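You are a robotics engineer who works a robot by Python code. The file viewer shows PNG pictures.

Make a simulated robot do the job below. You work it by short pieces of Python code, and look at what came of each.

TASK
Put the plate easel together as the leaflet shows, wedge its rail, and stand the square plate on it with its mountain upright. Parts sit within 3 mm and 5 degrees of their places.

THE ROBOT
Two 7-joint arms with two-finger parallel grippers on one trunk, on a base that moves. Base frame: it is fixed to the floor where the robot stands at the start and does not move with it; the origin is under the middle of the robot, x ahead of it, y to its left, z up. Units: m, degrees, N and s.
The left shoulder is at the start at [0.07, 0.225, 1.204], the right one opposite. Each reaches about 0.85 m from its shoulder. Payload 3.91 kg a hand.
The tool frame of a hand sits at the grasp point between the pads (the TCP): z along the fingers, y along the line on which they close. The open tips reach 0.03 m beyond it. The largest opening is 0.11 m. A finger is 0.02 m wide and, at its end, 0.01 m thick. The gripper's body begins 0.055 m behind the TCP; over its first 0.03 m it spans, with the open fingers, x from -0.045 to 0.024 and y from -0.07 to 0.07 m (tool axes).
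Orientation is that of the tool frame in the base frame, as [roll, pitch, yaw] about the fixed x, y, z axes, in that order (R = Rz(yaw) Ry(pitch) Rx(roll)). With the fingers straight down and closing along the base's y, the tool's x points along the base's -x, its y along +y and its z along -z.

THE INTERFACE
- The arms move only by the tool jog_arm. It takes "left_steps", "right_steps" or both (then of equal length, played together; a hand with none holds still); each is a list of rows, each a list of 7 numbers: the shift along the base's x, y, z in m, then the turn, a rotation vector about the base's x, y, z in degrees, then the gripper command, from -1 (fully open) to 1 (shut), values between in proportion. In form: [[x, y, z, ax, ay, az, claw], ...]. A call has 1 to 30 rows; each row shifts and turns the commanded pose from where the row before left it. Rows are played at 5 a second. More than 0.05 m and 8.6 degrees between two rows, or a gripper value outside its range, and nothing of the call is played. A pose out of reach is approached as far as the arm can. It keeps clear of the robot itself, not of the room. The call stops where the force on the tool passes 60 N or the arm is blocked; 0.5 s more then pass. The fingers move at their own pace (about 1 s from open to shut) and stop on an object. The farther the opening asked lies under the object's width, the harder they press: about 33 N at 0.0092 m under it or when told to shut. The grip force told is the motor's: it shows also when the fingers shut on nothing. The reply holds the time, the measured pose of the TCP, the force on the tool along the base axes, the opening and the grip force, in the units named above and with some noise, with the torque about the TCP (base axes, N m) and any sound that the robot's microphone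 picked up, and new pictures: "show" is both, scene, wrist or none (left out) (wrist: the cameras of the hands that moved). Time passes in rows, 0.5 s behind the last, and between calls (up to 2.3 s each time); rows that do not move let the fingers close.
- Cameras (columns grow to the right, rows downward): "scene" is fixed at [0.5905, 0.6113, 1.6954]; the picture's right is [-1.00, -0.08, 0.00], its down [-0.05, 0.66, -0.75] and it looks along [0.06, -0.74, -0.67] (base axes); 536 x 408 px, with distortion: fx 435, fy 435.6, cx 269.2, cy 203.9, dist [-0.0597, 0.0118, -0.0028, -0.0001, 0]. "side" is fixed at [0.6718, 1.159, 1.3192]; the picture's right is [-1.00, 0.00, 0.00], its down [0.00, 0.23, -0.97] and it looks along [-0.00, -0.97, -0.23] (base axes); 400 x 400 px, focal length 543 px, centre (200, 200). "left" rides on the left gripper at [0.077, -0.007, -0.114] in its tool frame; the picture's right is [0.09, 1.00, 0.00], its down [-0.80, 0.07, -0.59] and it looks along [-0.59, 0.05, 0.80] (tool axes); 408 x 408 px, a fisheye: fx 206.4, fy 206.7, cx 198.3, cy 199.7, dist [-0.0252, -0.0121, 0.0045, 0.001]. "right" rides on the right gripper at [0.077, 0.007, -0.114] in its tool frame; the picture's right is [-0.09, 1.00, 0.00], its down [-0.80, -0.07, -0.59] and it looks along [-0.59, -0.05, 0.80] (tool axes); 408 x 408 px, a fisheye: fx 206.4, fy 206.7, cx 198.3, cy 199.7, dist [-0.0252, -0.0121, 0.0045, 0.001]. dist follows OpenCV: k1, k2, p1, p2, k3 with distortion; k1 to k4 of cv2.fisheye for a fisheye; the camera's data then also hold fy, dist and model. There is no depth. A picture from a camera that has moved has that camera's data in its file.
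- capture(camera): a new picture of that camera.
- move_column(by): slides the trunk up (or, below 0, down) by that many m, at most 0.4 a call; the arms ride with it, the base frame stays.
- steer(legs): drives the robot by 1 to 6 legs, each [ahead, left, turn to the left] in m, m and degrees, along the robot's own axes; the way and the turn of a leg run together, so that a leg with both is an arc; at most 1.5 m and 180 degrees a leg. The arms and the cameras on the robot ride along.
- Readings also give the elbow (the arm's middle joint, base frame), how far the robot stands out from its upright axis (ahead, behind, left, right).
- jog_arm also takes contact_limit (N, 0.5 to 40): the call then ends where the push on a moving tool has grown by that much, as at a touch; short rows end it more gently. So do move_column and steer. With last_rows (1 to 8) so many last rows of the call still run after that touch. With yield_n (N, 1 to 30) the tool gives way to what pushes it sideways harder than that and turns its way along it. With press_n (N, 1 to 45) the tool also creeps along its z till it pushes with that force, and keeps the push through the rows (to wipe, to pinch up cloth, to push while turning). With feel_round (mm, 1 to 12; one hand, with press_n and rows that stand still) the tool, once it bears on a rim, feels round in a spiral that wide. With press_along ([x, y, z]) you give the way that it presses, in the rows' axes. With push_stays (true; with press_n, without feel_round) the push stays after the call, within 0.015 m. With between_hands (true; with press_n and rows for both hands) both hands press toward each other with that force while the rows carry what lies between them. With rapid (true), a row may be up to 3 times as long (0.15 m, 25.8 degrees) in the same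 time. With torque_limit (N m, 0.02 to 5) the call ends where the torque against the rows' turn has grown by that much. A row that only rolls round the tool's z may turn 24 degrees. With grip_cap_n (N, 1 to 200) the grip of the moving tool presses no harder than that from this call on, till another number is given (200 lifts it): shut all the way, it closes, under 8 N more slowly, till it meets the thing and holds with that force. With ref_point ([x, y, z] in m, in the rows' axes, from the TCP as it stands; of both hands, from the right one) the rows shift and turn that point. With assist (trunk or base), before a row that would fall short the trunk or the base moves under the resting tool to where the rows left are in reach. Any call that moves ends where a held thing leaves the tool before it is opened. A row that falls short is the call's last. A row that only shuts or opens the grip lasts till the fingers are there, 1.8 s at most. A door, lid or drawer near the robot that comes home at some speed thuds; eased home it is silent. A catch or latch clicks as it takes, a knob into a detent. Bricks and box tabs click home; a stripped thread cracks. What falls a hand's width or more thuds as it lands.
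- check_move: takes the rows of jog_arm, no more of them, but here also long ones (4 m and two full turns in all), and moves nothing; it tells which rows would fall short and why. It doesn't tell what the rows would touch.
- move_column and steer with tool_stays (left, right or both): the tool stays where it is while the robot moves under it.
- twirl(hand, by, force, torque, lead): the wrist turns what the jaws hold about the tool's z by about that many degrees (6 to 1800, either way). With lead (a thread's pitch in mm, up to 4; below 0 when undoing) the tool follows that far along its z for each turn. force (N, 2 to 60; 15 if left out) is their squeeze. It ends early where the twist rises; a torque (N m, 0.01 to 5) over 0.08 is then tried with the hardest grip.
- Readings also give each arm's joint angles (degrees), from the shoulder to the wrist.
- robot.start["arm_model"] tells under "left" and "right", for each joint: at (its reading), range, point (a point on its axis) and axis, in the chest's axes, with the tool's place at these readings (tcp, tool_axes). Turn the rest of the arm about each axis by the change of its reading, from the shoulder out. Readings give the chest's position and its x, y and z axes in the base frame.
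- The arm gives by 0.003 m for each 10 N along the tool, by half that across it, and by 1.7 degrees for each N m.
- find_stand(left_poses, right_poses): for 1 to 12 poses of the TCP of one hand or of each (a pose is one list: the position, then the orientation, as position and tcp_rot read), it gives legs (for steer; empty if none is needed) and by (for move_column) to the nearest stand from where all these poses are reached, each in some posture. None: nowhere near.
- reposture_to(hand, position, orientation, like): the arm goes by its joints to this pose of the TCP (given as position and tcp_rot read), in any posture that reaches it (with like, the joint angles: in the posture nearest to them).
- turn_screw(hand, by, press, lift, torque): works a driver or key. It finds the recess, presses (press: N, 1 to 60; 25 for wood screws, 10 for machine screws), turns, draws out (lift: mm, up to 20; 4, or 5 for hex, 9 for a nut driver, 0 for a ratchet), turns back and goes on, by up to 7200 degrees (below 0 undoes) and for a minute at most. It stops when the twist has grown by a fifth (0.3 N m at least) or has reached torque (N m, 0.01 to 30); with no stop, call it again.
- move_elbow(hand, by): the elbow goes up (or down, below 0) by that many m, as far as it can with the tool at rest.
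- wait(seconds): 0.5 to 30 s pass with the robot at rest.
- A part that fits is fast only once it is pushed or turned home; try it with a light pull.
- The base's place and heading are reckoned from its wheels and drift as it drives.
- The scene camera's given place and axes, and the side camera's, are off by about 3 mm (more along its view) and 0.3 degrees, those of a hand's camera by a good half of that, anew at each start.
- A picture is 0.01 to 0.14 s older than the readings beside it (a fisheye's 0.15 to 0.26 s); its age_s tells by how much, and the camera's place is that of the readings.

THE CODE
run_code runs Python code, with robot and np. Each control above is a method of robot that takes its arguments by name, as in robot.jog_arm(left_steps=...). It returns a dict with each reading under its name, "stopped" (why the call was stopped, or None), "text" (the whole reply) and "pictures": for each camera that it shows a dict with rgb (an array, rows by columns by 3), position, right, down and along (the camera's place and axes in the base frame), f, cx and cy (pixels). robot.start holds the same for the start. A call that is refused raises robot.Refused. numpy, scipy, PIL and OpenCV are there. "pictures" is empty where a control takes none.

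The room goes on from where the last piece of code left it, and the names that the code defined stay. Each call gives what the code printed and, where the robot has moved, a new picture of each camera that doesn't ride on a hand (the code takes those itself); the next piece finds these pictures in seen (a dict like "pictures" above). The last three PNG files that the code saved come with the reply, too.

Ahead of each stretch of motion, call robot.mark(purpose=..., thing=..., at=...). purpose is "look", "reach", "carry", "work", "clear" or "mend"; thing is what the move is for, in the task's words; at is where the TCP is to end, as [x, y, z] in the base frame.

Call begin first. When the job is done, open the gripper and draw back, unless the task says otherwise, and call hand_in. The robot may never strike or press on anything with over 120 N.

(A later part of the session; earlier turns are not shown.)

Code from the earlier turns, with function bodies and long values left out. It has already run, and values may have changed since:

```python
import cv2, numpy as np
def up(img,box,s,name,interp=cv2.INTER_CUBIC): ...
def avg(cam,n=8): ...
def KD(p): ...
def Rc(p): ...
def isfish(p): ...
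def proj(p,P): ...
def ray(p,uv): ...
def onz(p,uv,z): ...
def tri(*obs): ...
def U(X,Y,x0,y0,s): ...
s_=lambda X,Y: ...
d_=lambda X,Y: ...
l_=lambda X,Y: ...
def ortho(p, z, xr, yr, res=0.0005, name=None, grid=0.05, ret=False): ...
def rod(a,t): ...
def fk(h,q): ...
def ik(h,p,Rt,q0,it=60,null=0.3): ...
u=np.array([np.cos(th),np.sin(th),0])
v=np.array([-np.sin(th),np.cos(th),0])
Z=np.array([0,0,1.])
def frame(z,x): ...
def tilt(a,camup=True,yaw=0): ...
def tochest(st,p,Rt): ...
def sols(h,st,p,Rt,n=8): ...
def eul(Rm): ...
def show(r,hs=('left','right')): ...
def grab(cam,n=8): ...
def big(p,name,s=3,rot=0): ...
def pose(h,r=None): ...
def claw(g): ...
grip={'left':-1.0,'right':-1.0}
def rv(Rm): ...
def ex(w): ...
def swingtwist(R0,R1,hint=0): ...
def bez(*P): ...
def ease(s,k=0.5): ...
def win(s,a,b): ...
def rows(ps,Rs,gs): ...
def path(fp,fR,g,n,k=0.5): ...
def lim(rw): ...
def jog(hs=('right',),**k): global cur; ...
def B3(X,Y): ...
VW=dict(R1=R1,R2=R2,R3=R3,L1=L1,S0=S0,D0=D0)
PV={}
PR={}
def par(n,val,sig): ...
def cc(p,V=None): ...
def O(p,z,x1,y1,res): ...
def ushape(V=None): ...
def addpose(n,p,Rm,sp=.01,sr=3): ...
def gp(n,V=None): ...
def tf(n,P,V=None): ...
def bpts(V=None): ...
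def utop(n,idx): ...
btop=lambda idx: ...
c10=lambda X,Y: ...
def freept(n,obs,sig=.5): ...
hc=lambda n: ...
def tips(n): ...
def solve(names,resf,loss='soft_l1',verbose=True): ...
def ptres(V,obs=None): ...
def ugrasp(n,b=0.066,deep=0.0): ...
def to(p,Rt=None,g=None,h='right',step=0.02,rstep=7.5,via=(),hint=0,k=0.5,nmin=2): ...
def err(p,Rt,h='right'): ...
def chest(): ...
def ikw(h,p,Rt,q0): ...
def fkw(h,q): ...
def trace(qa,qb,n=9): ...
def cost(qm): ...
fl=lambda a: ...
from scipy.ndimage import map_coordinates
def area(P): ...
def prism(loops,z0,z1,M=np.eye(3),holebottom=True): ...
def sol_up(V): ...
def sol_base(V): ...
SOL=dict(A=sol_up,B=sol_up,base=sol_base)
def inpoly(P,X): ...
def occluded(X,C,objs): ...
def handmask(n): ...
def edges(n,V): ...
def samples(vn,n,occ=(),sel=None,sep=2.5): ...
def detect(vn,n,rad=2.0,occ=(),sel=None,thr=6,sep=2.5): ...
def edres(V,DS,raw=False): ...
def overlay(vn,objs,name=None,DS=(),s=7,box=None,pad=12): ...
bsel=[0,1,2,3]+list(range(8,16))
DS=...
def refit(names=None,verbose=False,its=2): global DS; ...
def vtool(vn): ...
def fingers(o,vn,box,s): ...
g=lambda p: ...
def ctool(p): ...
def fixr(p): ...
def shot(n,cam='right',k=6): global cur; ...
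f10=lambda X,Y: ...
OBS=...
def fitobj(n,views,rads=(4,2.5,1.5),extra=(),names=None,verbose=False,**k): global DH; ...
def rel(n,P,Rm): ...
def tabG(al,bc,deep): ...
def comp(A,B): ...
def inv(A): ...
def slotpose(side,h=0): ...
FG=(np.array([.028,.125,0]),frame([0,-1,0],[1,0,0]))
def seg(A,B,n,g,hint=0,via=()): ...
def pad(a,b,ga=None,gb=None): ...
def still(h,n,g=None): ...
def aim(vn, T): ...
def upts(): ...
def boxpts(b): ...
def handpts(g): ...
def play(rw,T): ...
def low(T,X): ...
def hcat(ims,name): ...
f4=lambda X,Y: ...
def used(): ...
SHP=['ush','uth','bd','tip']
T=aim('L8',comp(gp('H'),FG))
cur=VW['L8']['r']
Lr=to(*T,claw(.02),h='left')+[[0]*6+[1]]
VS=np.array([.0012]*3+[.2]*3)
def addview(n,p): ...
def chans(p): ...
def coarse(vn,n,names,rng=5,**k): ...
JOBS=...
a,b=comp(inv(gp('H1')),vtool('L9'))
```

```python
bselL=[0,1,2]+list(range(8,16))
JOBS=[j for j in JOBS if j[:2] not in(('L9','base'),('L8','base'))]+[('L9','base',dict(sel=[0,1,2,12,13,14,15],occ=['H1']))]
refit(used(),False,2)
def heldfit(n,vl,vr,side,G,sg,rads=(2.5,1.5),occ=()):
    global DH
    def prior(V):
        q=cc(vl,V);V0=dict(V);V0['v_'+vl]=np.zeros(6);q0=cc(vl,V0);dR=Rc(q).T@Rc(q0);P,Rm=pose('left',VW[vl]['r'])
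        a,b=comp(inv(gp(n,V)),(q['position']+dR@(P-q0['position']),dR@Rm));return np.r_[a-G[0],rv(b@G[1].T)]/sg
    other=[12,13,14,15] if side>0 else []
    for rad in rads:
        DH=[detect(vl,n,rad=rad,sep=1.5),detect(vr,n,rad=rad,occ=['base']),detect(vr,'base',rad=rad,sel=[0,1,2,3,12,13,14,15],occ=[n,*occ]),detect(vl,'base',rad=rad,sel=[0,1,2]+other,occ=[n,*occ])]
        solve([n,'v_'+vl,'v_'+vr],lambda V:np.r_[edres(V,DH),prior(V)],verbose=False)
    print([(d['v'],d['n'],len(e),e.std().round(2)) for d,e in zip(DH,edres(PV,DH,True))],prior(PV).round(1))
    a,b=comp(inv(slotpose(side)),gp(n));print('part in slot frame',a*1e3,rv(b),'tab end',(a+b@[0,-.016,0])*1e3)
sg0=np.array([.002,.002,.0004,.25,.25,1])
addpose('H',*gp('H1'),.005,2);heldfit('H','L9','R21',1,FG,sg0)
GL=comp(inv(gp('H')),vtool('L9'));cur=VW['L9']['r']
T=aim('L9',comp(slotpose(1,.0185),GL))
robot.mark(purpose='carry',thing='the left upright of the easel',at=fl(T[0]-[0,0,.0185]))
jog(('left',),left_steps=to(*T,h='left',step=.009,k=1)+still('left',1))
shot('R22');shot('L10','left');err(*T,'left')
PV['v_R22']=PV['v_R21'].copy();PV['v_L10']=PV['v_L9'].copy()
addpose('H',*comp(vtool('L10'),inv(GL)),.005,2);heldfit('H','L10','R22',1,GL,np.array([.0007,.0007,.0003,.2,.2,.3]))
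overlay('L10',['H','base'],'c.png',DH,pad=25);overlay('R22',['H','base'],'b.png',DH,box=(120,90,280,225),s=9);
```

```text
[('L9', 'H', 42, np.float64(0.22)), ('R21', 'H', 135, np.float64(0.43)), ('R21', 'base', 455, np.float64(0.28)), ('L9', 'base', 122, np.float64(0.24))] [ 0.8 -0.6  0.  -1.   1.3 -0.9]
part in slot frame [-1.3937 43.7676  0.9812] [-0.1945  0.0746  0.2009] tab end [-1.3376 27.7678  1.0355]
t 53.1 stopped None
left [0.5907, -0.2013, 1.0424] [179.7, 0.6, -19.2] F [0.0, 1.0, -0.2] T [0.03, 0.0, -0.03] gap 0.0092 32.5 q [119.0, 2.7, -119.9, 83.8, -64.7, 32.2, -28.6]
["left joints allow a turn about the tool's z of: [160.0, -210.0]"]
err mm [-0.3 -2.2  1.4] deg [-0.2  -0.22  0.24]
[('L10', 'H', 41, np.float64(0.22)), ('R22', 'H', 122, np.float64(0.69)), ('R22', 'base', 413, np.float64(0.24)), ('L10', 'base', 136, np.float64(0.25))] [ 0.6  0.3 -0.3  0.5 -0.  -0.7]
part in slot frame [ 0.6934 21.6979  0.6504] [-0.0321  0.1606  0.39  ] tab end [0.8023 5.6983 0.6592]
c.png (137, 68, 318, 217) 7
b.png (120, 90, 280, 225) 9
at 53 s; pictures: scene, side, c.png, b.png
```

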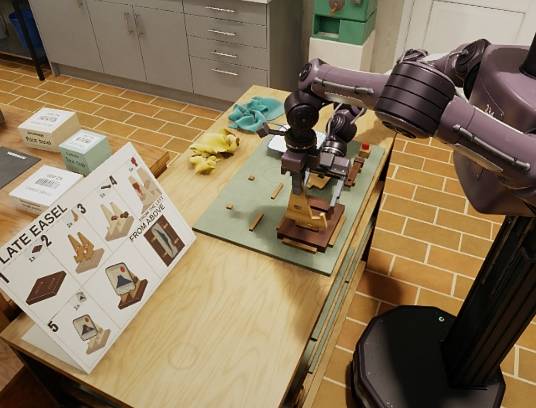

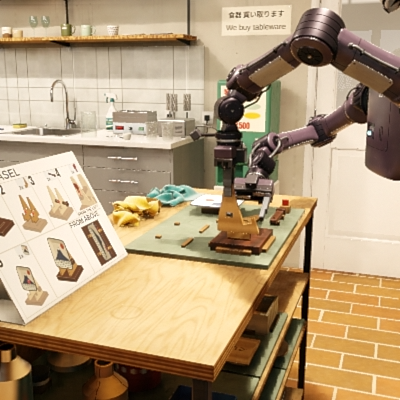

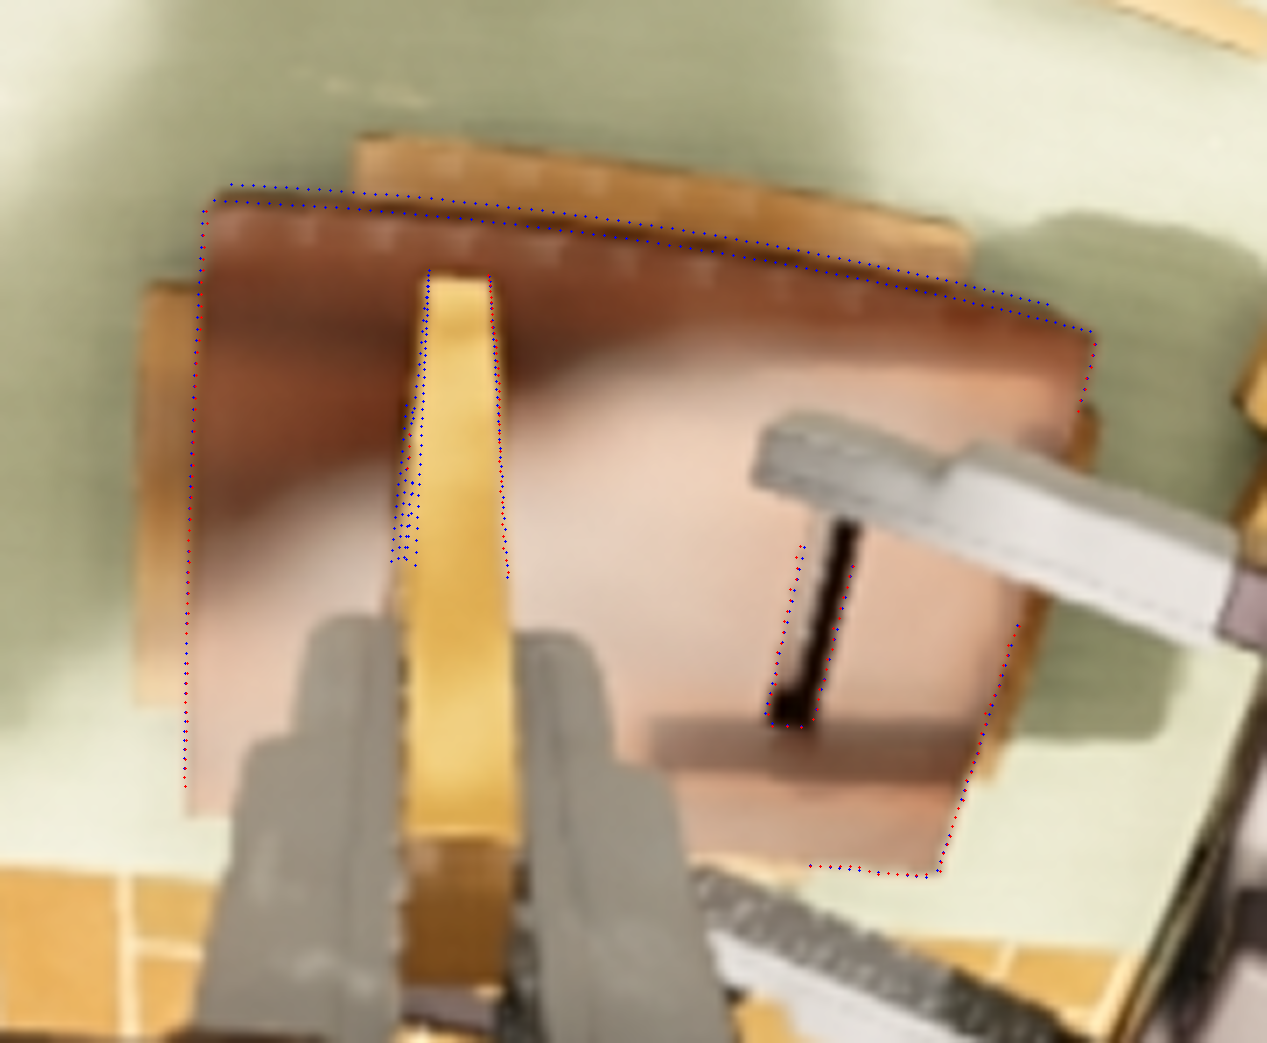

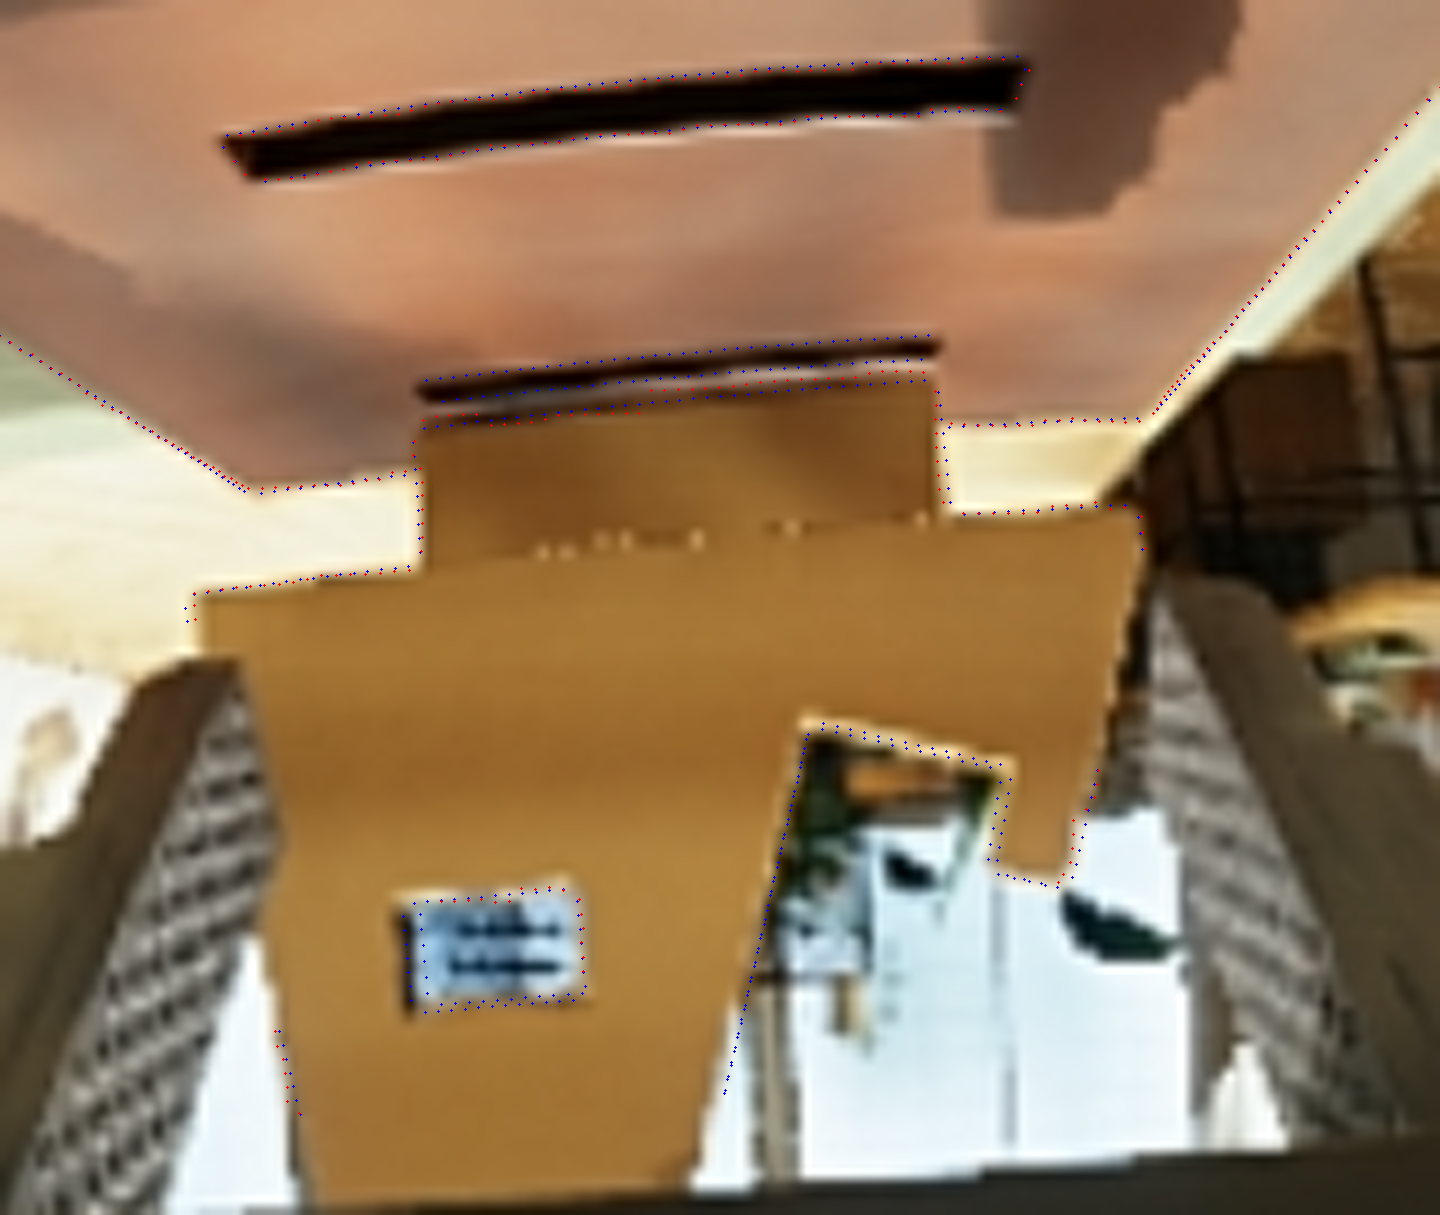

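```python
cur=VW['L10']['r'];z0=pose('left')[0][2]-.0217
d=-.0008*u+.0007*v
jog(('left',),left_steps=[fl(d+[0,0,-.002])+[0,0,0,1]]+[[0,0,-.002,0,0,0,1]]*3+[[0,0,-.003,0,0,0,1]]*6,contact_limit=4)
print('above seat',pose('left')[0][2]-z0)
def look(i,side=1,occ=(),prev=None):
    a,b='R%d'%i,'L%d'%i;shot(a);shot(b,'left')
    if prev: PV['v_'+a]=PV['v_'+prev[0]].copy();PV['v_'+b]=PV['v_'+prev[1]].copy()
    addpose('H',*comp(vtool(b),inv(GL)),.005,2);heldfit('H',b,a,side,GL,np.array([.001,.001,.0003,.2,.2,.5]),rads=(3.5,2.5,1.5),occ=occ)
    overlay(b,['H','base',*occ],'c.png',DH,pad=25);overlay(a,['H','base',*occ],'b.png',DH,box=(120,90,280,225),s=9)
look(23,prev=('R22','L10'))
```

```text
t 55.5 stopped stopped in row 10 (left hand): the force on the tool changed by as much as was asked; the commanded pose now lies on the row's line, as far along as the tool got
left [0.5907, -0.199, 1.0223] [179.7, 0.7, -19.2] F [1.6, 0.0, 0.9] T [0.09, -0.02, -0.06] gap 0.0092 33.3 q [116.9, 2.5, -120.6, 83.7, -63.6, 30.3, -28.4]
["left joints allow a turn about the tool's z of: [160.0, -210.0]", "stopped in row 10 (left hand): the force on the tool changed by as much as was asked; the commanded pose now lies on the row's line, as far along as the tool got"]
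above seat 0.002229194215787267
[('L23', 'H', 42, np.float64(0.19)), ('R23', 'H', 99, np.float64(0.51)), ('R23', 'base', 376, np.float64(0.27)), ('L23', 'base', 138, np.float64(0.28))] [-0.2 -0.5 -0.2  0.6 -0.7  0.4]
part in slot frame [0.1919 0.6241 0.4104] [-0.2334  0.2372  0.0109] tab end [  0.1951 -15.3758   0.4756]
c.png (135, 71, 325, 225) 7
b.png (120, 90, 280, 225) 9
at 56 s; pictures: scene, side, c.png, b.png
```

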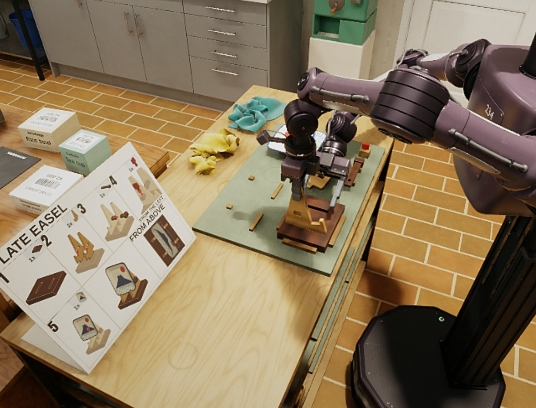

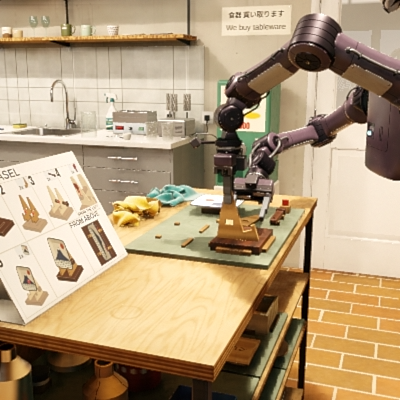

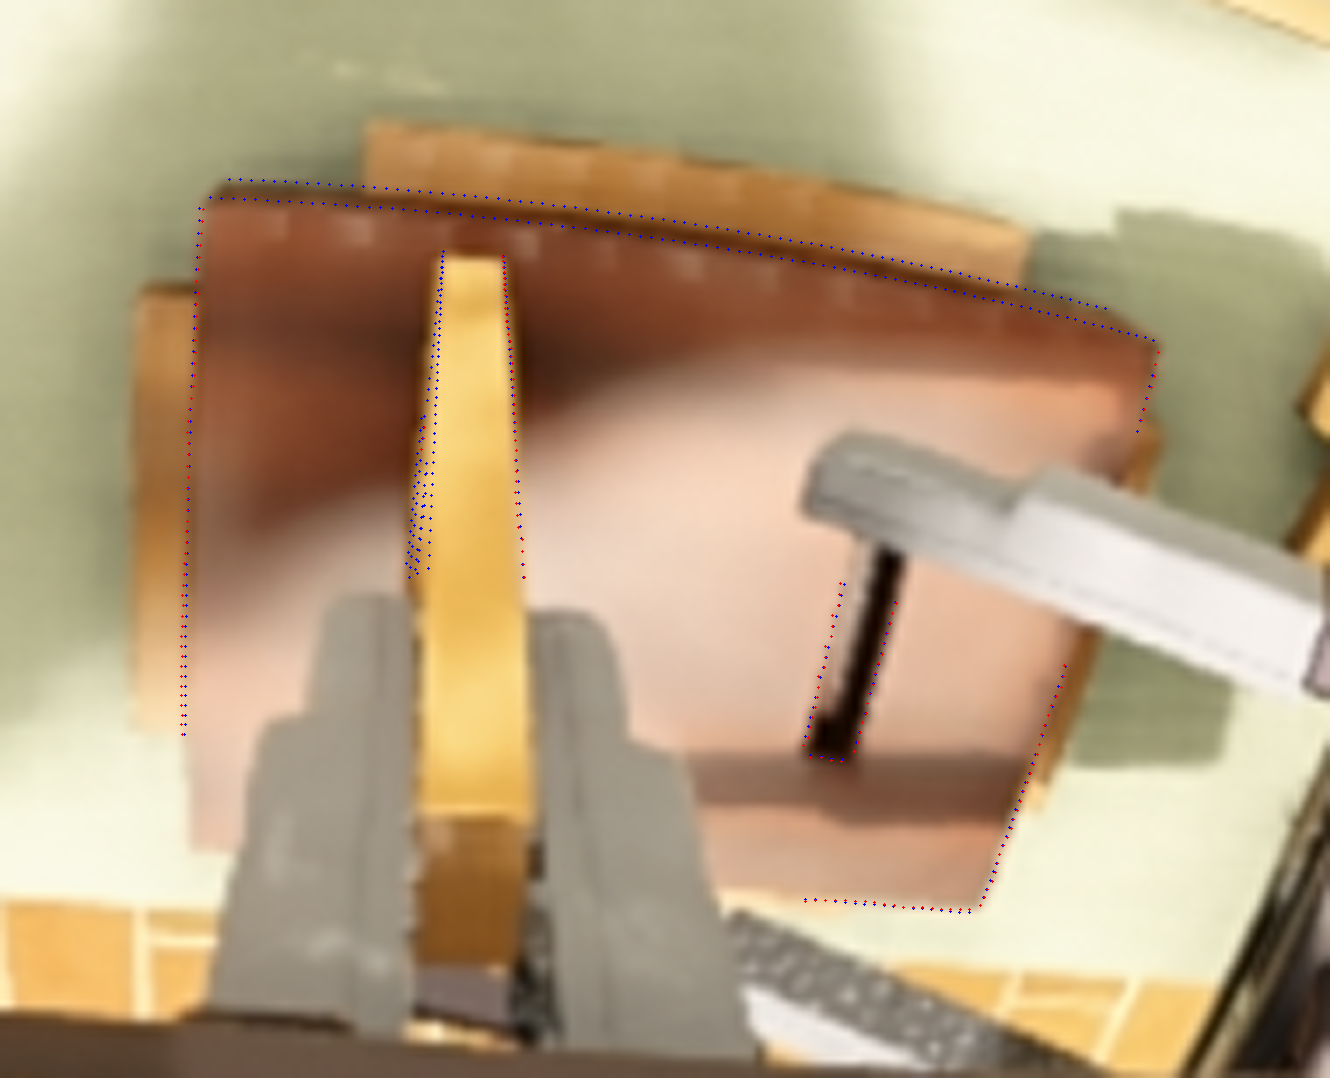

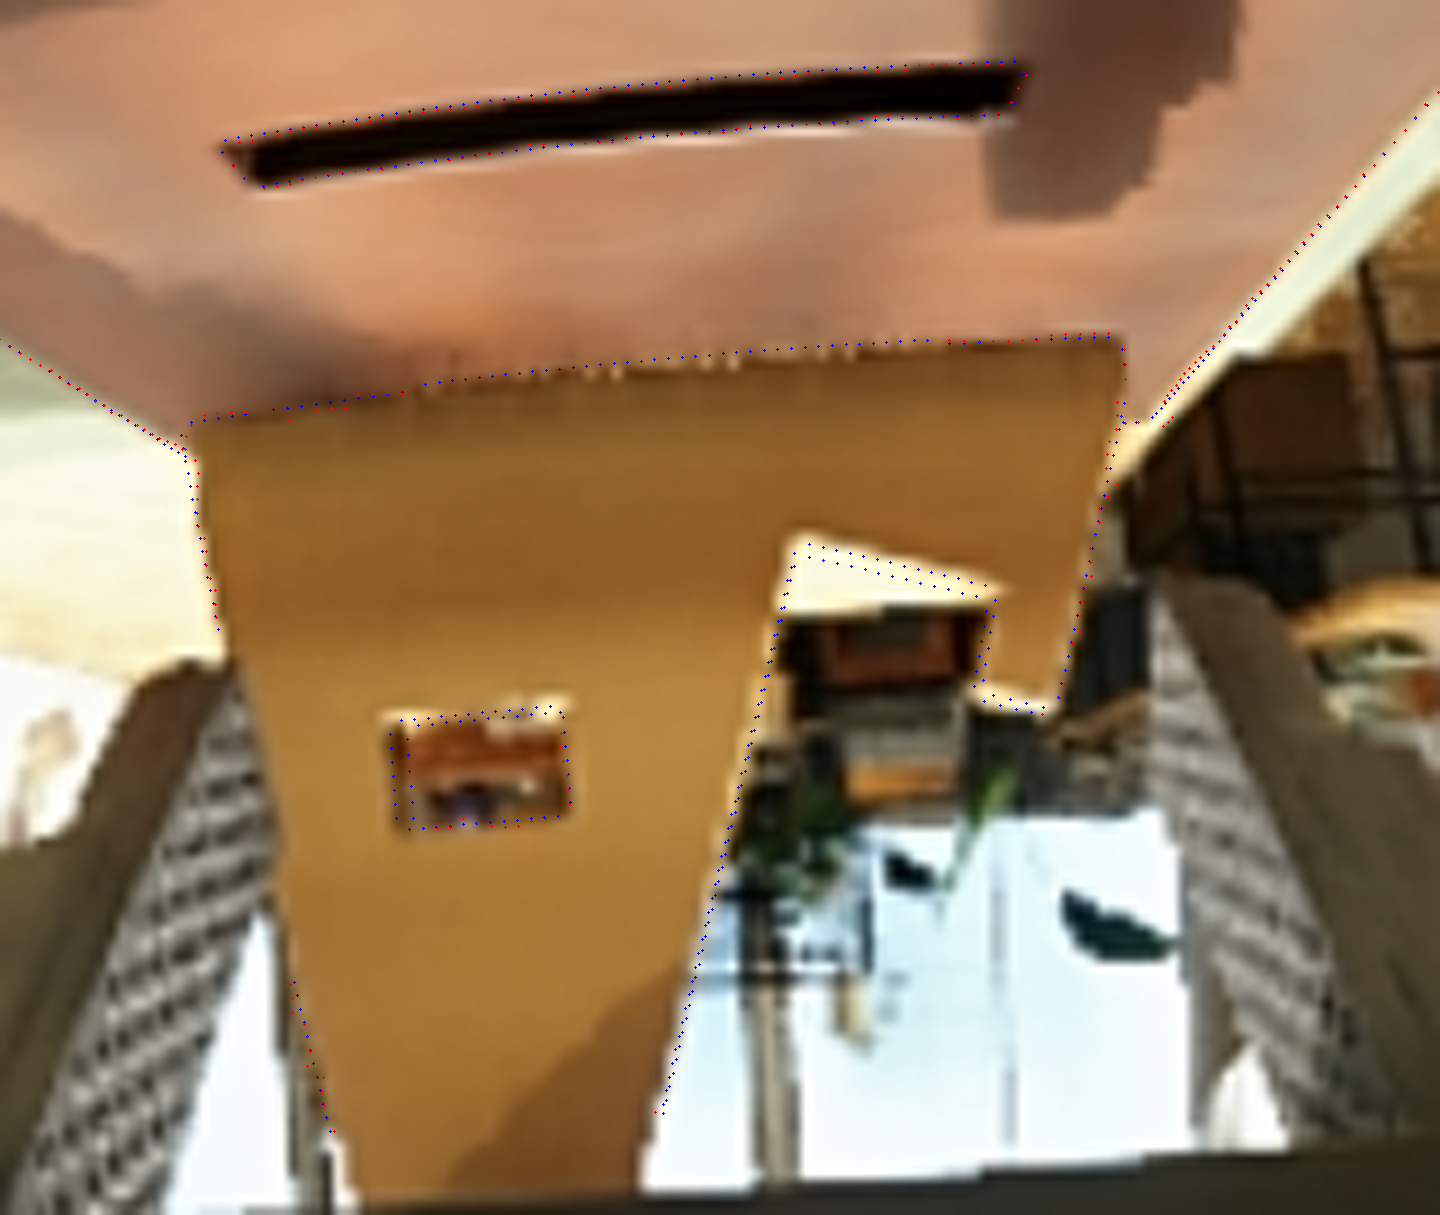

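```python
robot.mark(purpose='work',thing='the left upright of the easel',at=fl(pose('left')[0]))
jog(('left',),left_steps=still('left',5),press_n=16)
look(24,prev=('R23','L23'))
a,b=comp(inv(gp('H')),vtool('L24'));print('left in part',a*1e3,GL[0]*1e3)
```

```text
t 56.7 stopped None
left [0.5909, -0.199, 1.0219] [179.7, 0.7, -19.2] F [2.6, -0.2, 16.3] T [0.18, 0.24, -0.04] gap 0.0092 33.4 q [116.6, 2.3, -120.8, 83.2, -63.6, 30.4, -28.7]
["left joints allow a turn about the tool's z of: [160.0, -210.0]"]
[('L24', 'H', 42, np.float64(0.26)), ('R24', 'H', 96, np.float64(0.62)), ('R24', 'base', 377, np.float64(0.22)), ('L24', 'base', 140, np.float64(0.3))] [-0.1 -0.5 -0.2  0.7 -0.6  0.5]
part in slot frame [0.2113 0.4645 0.4046] [-0.2479  0.2469 -0.1169] tab end [  0.1789 -15.5353   0.4739]
c.png (135, 71, 325, 226) 7
b.png (120, 90, 280, 225) 9
left in part [ 29.5008 123.239   -0.0403] [ 29.6462 123.7118   0.008 ]
at 57 s; pictures: scene, side, c.png, b.png
```

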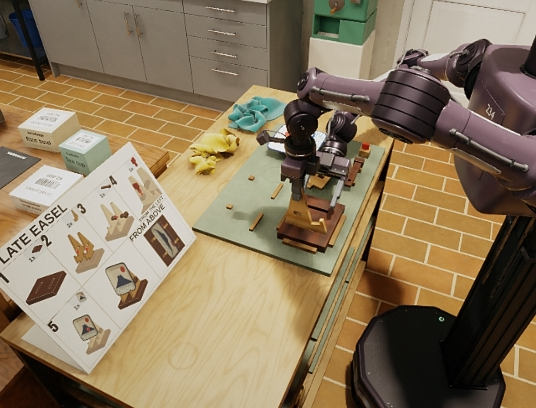

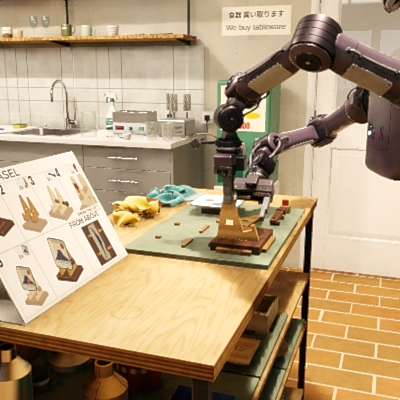

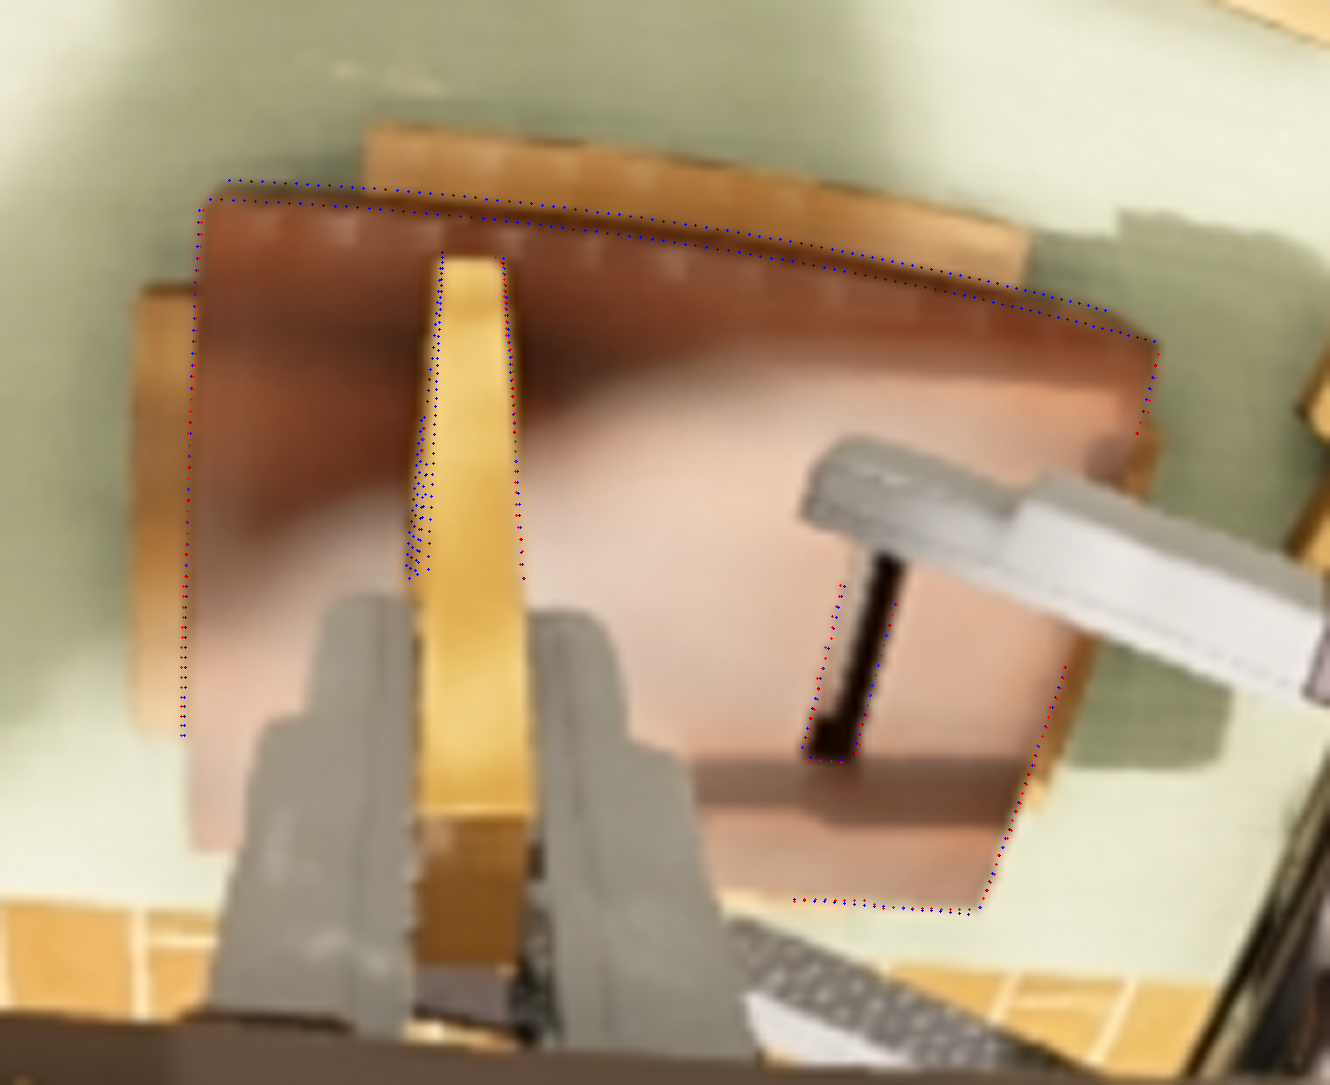

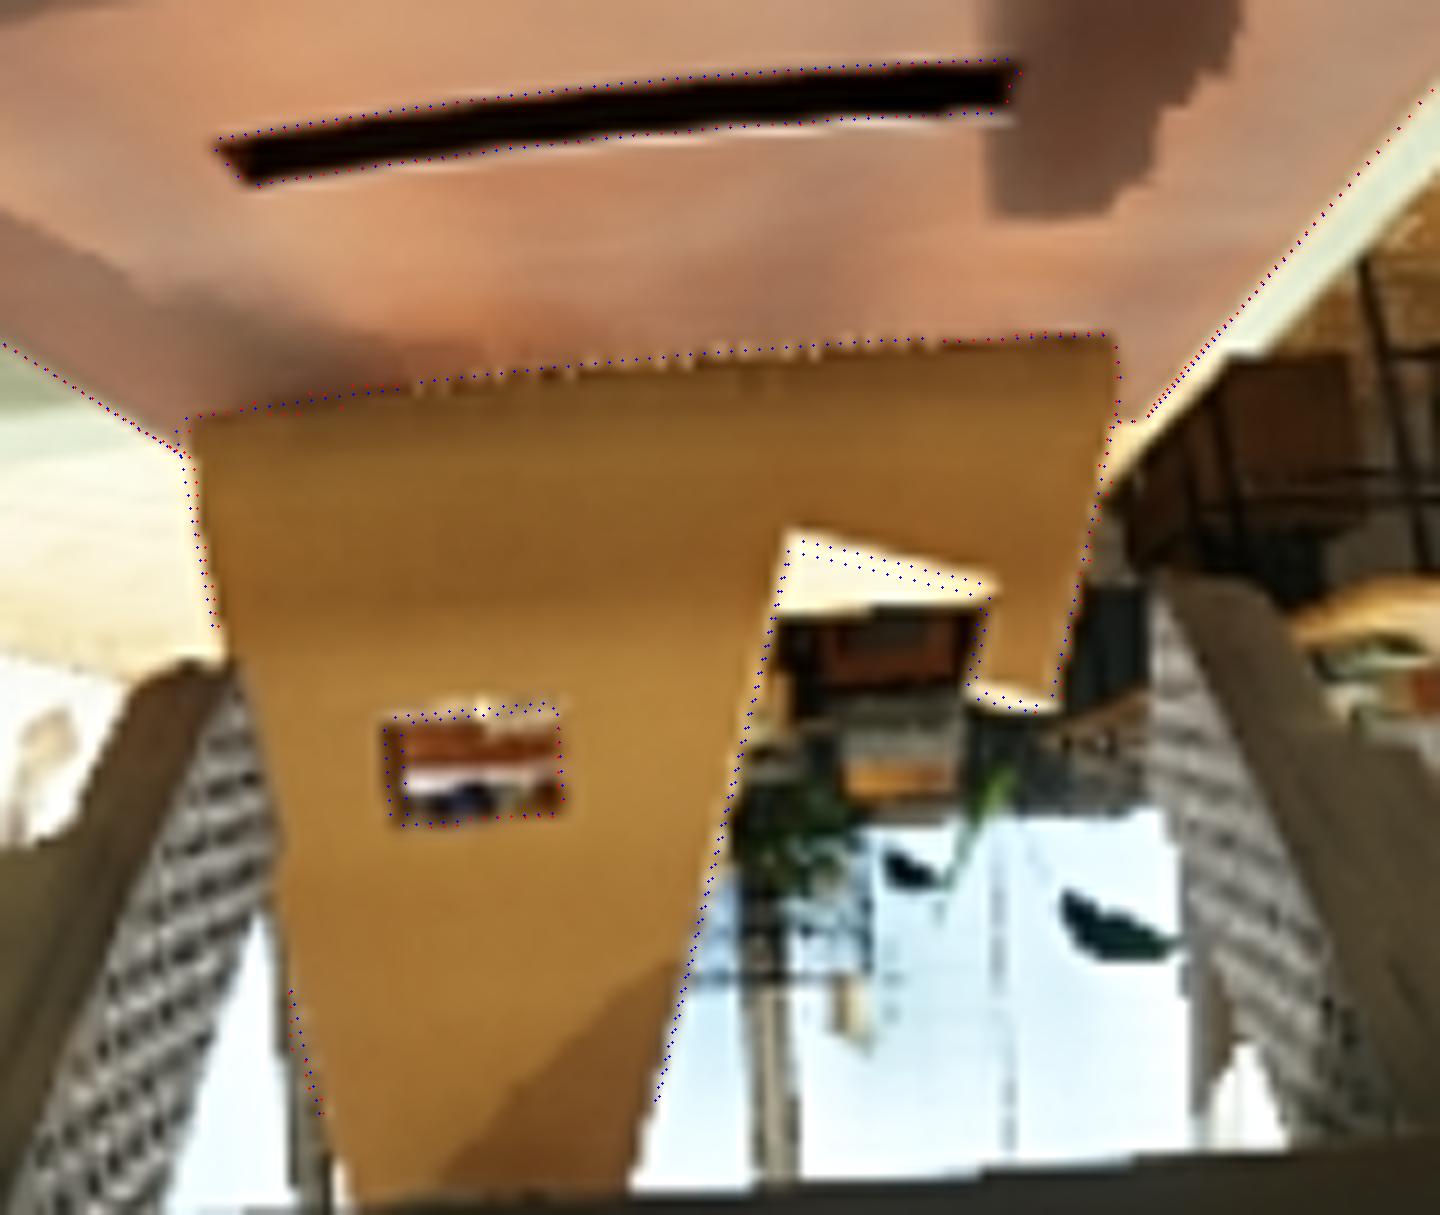

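```python
addpose('UL',*gp('H'),.001,1);SOL['UL']=sol_up
TGA=(np.array([0,-.0115,-.005+.03]),frame([0,0,-1],[0,1,0]))
Ap=comp(gp('A'),TGA);print(Ap[0],gp('base')[0][2]-.022)
Ah=(Ap[0]+[0,0,.022],Ap[1]);HO=slotpose(-1,.09);Rh=comp(HO,TGA);Lh=comp(HO,FG);La=(Lh[0]+[0,0,.075],Lh[1]);Ld=comp(slotpose(-1),FG)
P,Rm=pose('right');pl,Rl=pose('left');Lw=(pl+[0,0,.12]+.01*v,Rl)
Rb=(Rh[0]-.06*v,tilt(70))
Rr=seg((P,Rm),Ah,6,-.4,via=[[.55,-.34,1.0]])+seg(Ah,Ap,1,-.4)+seg(Ap,Rh,10,1,-180,[Ap[0]+[0,0,.12]])+seg(Rh,Rh,3,1)+seg(Rh,Rb,3,-.5)+seg(Rb,Rb,3,-.5)
Lr=seg((pl,Rl),Lw,6,.3)+seg(Lw,Lw,1,.3)+seg(Lw,La,10,.3)+seg(La,Lh,3,.3)+seg(Lh,Lh,3,1)+seg(Lh,Ld,3,1)
print(robot.check_move(left_steps=Lr,right_steps=Rr)['text'])
for T in play(Rr[:6],(P,Rm)): print(T[0],low(T,handpts(.078)))
for T in play(Rr[7:17],Ap): W=comp(T,inv(TGA));print(T[0],'part',low(W,upts()),'hand',low(T,handpts(.06)),'tip',W[0]+W[1]@[.03,.14,0],'cam',T[0]+T[1]@[.077,0,-.114])
print(ikw('right',*Ap,[80,50,-90,110,-70,0,70]),ikw('right',*Rh,[40,60,-60,110,-10,0,-120]))
```

```text
[ 0.578  -0.3913  0.9052] 0.8768613827674172
every row is in reach
[ 0.5361 -0.2601  0.9605] [ 0.5161 -0.3921  0.9247]
[ 0.5411 -0.286   0.9706] [ 0.5915 -0.2885  0.9414]
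[ 0.5469 -0.3102  0.9744] [ 0.5946 -0.3189  0.9419]
[ 0.5535 -0.3329  0.9719] [ 0.5981 -0.3483  0.9377]
[ 0.5609 -0.3539  0.9633] [ 0.6023 -0.3764  0.9288]
[ 0.569  -0.3734  0.9484] [ 0.6071 -0.4028  0.9154]
[ 0.578  -0.3913  0.9272] [ 0.5319 -0.372   0.8972]
[ 0.578  -0.3913  0.9052] part [ 0.4706 -0.5023  0.8757] hand [ 0.5393 -0.377   0.8752] tip [ 0.4678 -0.4995  0.8802] cam [ 0.5345 -0.4549  1.0192]
[ 0.5775 -0.3903  0.9276] part [ 0.5154 -0.5246  0.8743] hand [ 0.5379 -0.3851  0.8958] tip [ 0.5116 -0.5236  0.8789] cam [ 0.552  -0.4806  1.0282]
[ 0.5759 -0.3872  0.9465] part [ 0.5538 -0.5222  0.8718] hand [ 0.5404 -0.3905  0.9101] tip [ 0.5633 -0.5264  0.8763] cam [ 0.5714 -0.4939  1.0333]
[ 0.5734 -0.3821  0.9621] part [ 0.6069 -0.5069  0.8749] hand [ 0.5468 -0.3911  0.9196] tip [ 0.6164 -0.5086  0.8808] cam [ 0.5894 -0.4954  1.0385]
[ 0.5699 -0.3749  0.9744] part [ 0.6553 -0.4747  0.8906] hand [ 0.5563 -0.3859  0.9265] tip [ 0.6635 -0.4745  0.8983] cam [ 0.6025 -0.4876  1.0462]
[ 0.5653 -0.3657  0.9833] part [ 0.5616 -0.3874  0.9198] hand [ 0.5672 -0.3746  0.9331] tip [ 0.6975 -0.431   0.9309] cam [ 0.6077 -0.4738  1.057 ]
[ 0.5597 -0.3544  0.9888] part [ 0.5791 -0.3706  0.9266] hand [ 0.5585 -0.3539  0.9378] tip [ 0.7124 -0.3859  0.9762] cam [ 0.6027 -0.4576  1.0689]
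[ 0.5531 -0.341   0.991 ] part [ 0.5937 -0.349   0.938 ] hand [ 0.5224 -0.4222  0.9418] tip [ 0.7052 -0.3458  1.0276] cam [ 0.5868 -0.4415  1.0787]
[ 0.5455 -0.3256  0.9898] part [ 0.6022 -0.3254  0.9538] hand [ 0.5443 -0.4067  0.9317] tip [ 0.6755 -0.3144  1.0762] cam [ 0.5608 -0.4266  1.082 ]
[ 0.5369 -0.3082  0.9853] part [ 0.5714 -0.2919  0.9664] hand [ 0.5632 -0.3862  0.9289] tip [ 0.6264 -0.2919  1.1126] cam [ 0.527  -0.4121  1.0748]
[ 0.5273 -0.2887  0.9774] part [ 0.5088 -0.2507  0.9728] hand [ 0.4429 -0.3169  0.9324] tip [ 0.564  -0.2752  1.1289] cam [ 0.4889 -0.396   1.0544]
(array([  93.1643,   41.5725, -110.2501,   94.872 ,  -71.6939,    0.8455,   87.4002]), np.float64(1.9392401818731646e-16), array([[ 0.0671, -0.1527,  0.0007],
       [ 0.0671, -0.2227,  0.0008],
       [ 0.1343, -0.2824,  0.0048],
       [ 0.304 , -0.4077,  0.0079],
       [ 0.4841, -0.2046, -0.0811],
       [ 0.4852, -0.2053, -0.1561],
       [ 0.4854, -0.2054, -0.2111]])) (array([  34.2475,   69.1082,  -77.1236,  109.9091,   11.1278,   34.8543, -126.7217]), np.float64(1.9844876623690654e-16), array([[ 0.0671, -0.1527,  0.0007],
       [ 0.0671, -0.2227,  0.0008],
       [ 0.0852, -0.3069, -0.0255],
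       [ 0.1414, -0.4962, -0.0994],
       [ 0.3176, -0.3279, -0.2486],
       [ 0.3709, -0.2816, -0.2741],
       [ 0.3895, -0.2299, -0.2742]]))
at 57 s; pictures: scene, side
```

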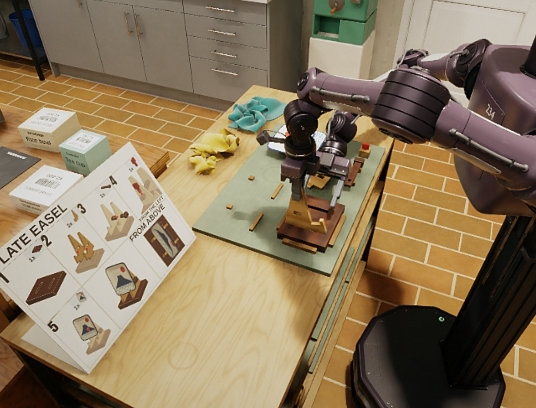

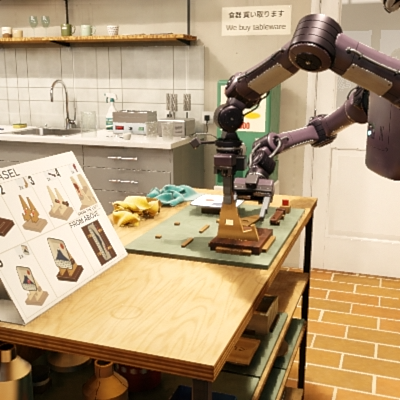

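```python
Rr=to(*Ah,claw(.074),via=[[.55,-.34,1.01]],step=.03,k=.7)+still('right',1)
n=len(Rr);Lw=(pl+[0,0,.16]+.005*v,Rl)
Lr=still('left',3,claw(.038))+path(bez(pl,Lw[0]),lambda s:Rl,claw(.038),n-4,1)+still('left',1,claw(.038))
print(lim(Rr),lim(Lr),robot.check_move(left_steps=Lr,right_steps=Rr)['text'])
robot.mark(purpose='reach',thing='the right upright of the easel',at=fl(Ap[0]))
jog(('left','right'),left_steps=Lr,right_steps=Rr)
shot('R25');shot('L25','left')
print(coarse('R25','A',['v_R25']))
JOBS+=[('R25','A',{})]
addpose('base2',*gp('base'),[.002,.002,.00001],[.001,.001,1]);SOL['base2']=sol_base
addpose('H',*gp('A'),.0005,[.02,.02,.5]);fitobj('H',['R25'],rads=(2.5,1.5),names=['H','v_R25'],verbose=True)
overlay('R25',['H','base','UL'],'a.png',DH,pad=25);big(VW['L25'],'b.png')
```

```text
(12, np.float64(0.0176), np.float64(7.31)) (12, np.float64(0.0294), np.float64(0.0)) every row is in reach
t 60.5 stopped None
left [0.5931, -0.1951, 1.176] [179.7, 0.9, -19.2] F [0.1, -1.4, -0.9] T [0.01, 0.02, 0.0] gap 0.0383 0.0 q [135.3, 0.5, -120.9, 78.2, -71.6, 50.8, -36.1]
right [0.5772, -0.3931, 0.9267] [-179.9, 0.1, -124.4] F [0.0, 0.3, 0.4] T [0.01, 0.0, 0.01] gap 0.0781 0.1 q [83.2, 44.6, -91.8, 95.7, -83.7, -5.8, 85.4]
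["left joints allow a turn about the tool's z of: [160.0, -210.0]", "right joints allow a turn about the tool's z of: [80.0, -270.0]"]
[-0.5  1.5]
H [ 0.5716 -0.4008  0.8804  0.0003 -0.0019 -0.3144] +- [0.0005 0.0005 0.0005 0.02   0.02   0.196 ]
v_R25 [ 0.0004 -0.0007  0.0005 -0.1816 -0.1649 -0.045 ] +- [0.0006 0.0006 0.0005 0.16   0.1655 0.179 ]
[('R25', 'H', 382, np.float64(0.37))]
a.png (109, 0, 378, 248) 5
at 61 s; pictures: scene, side, a.png, b.png
```

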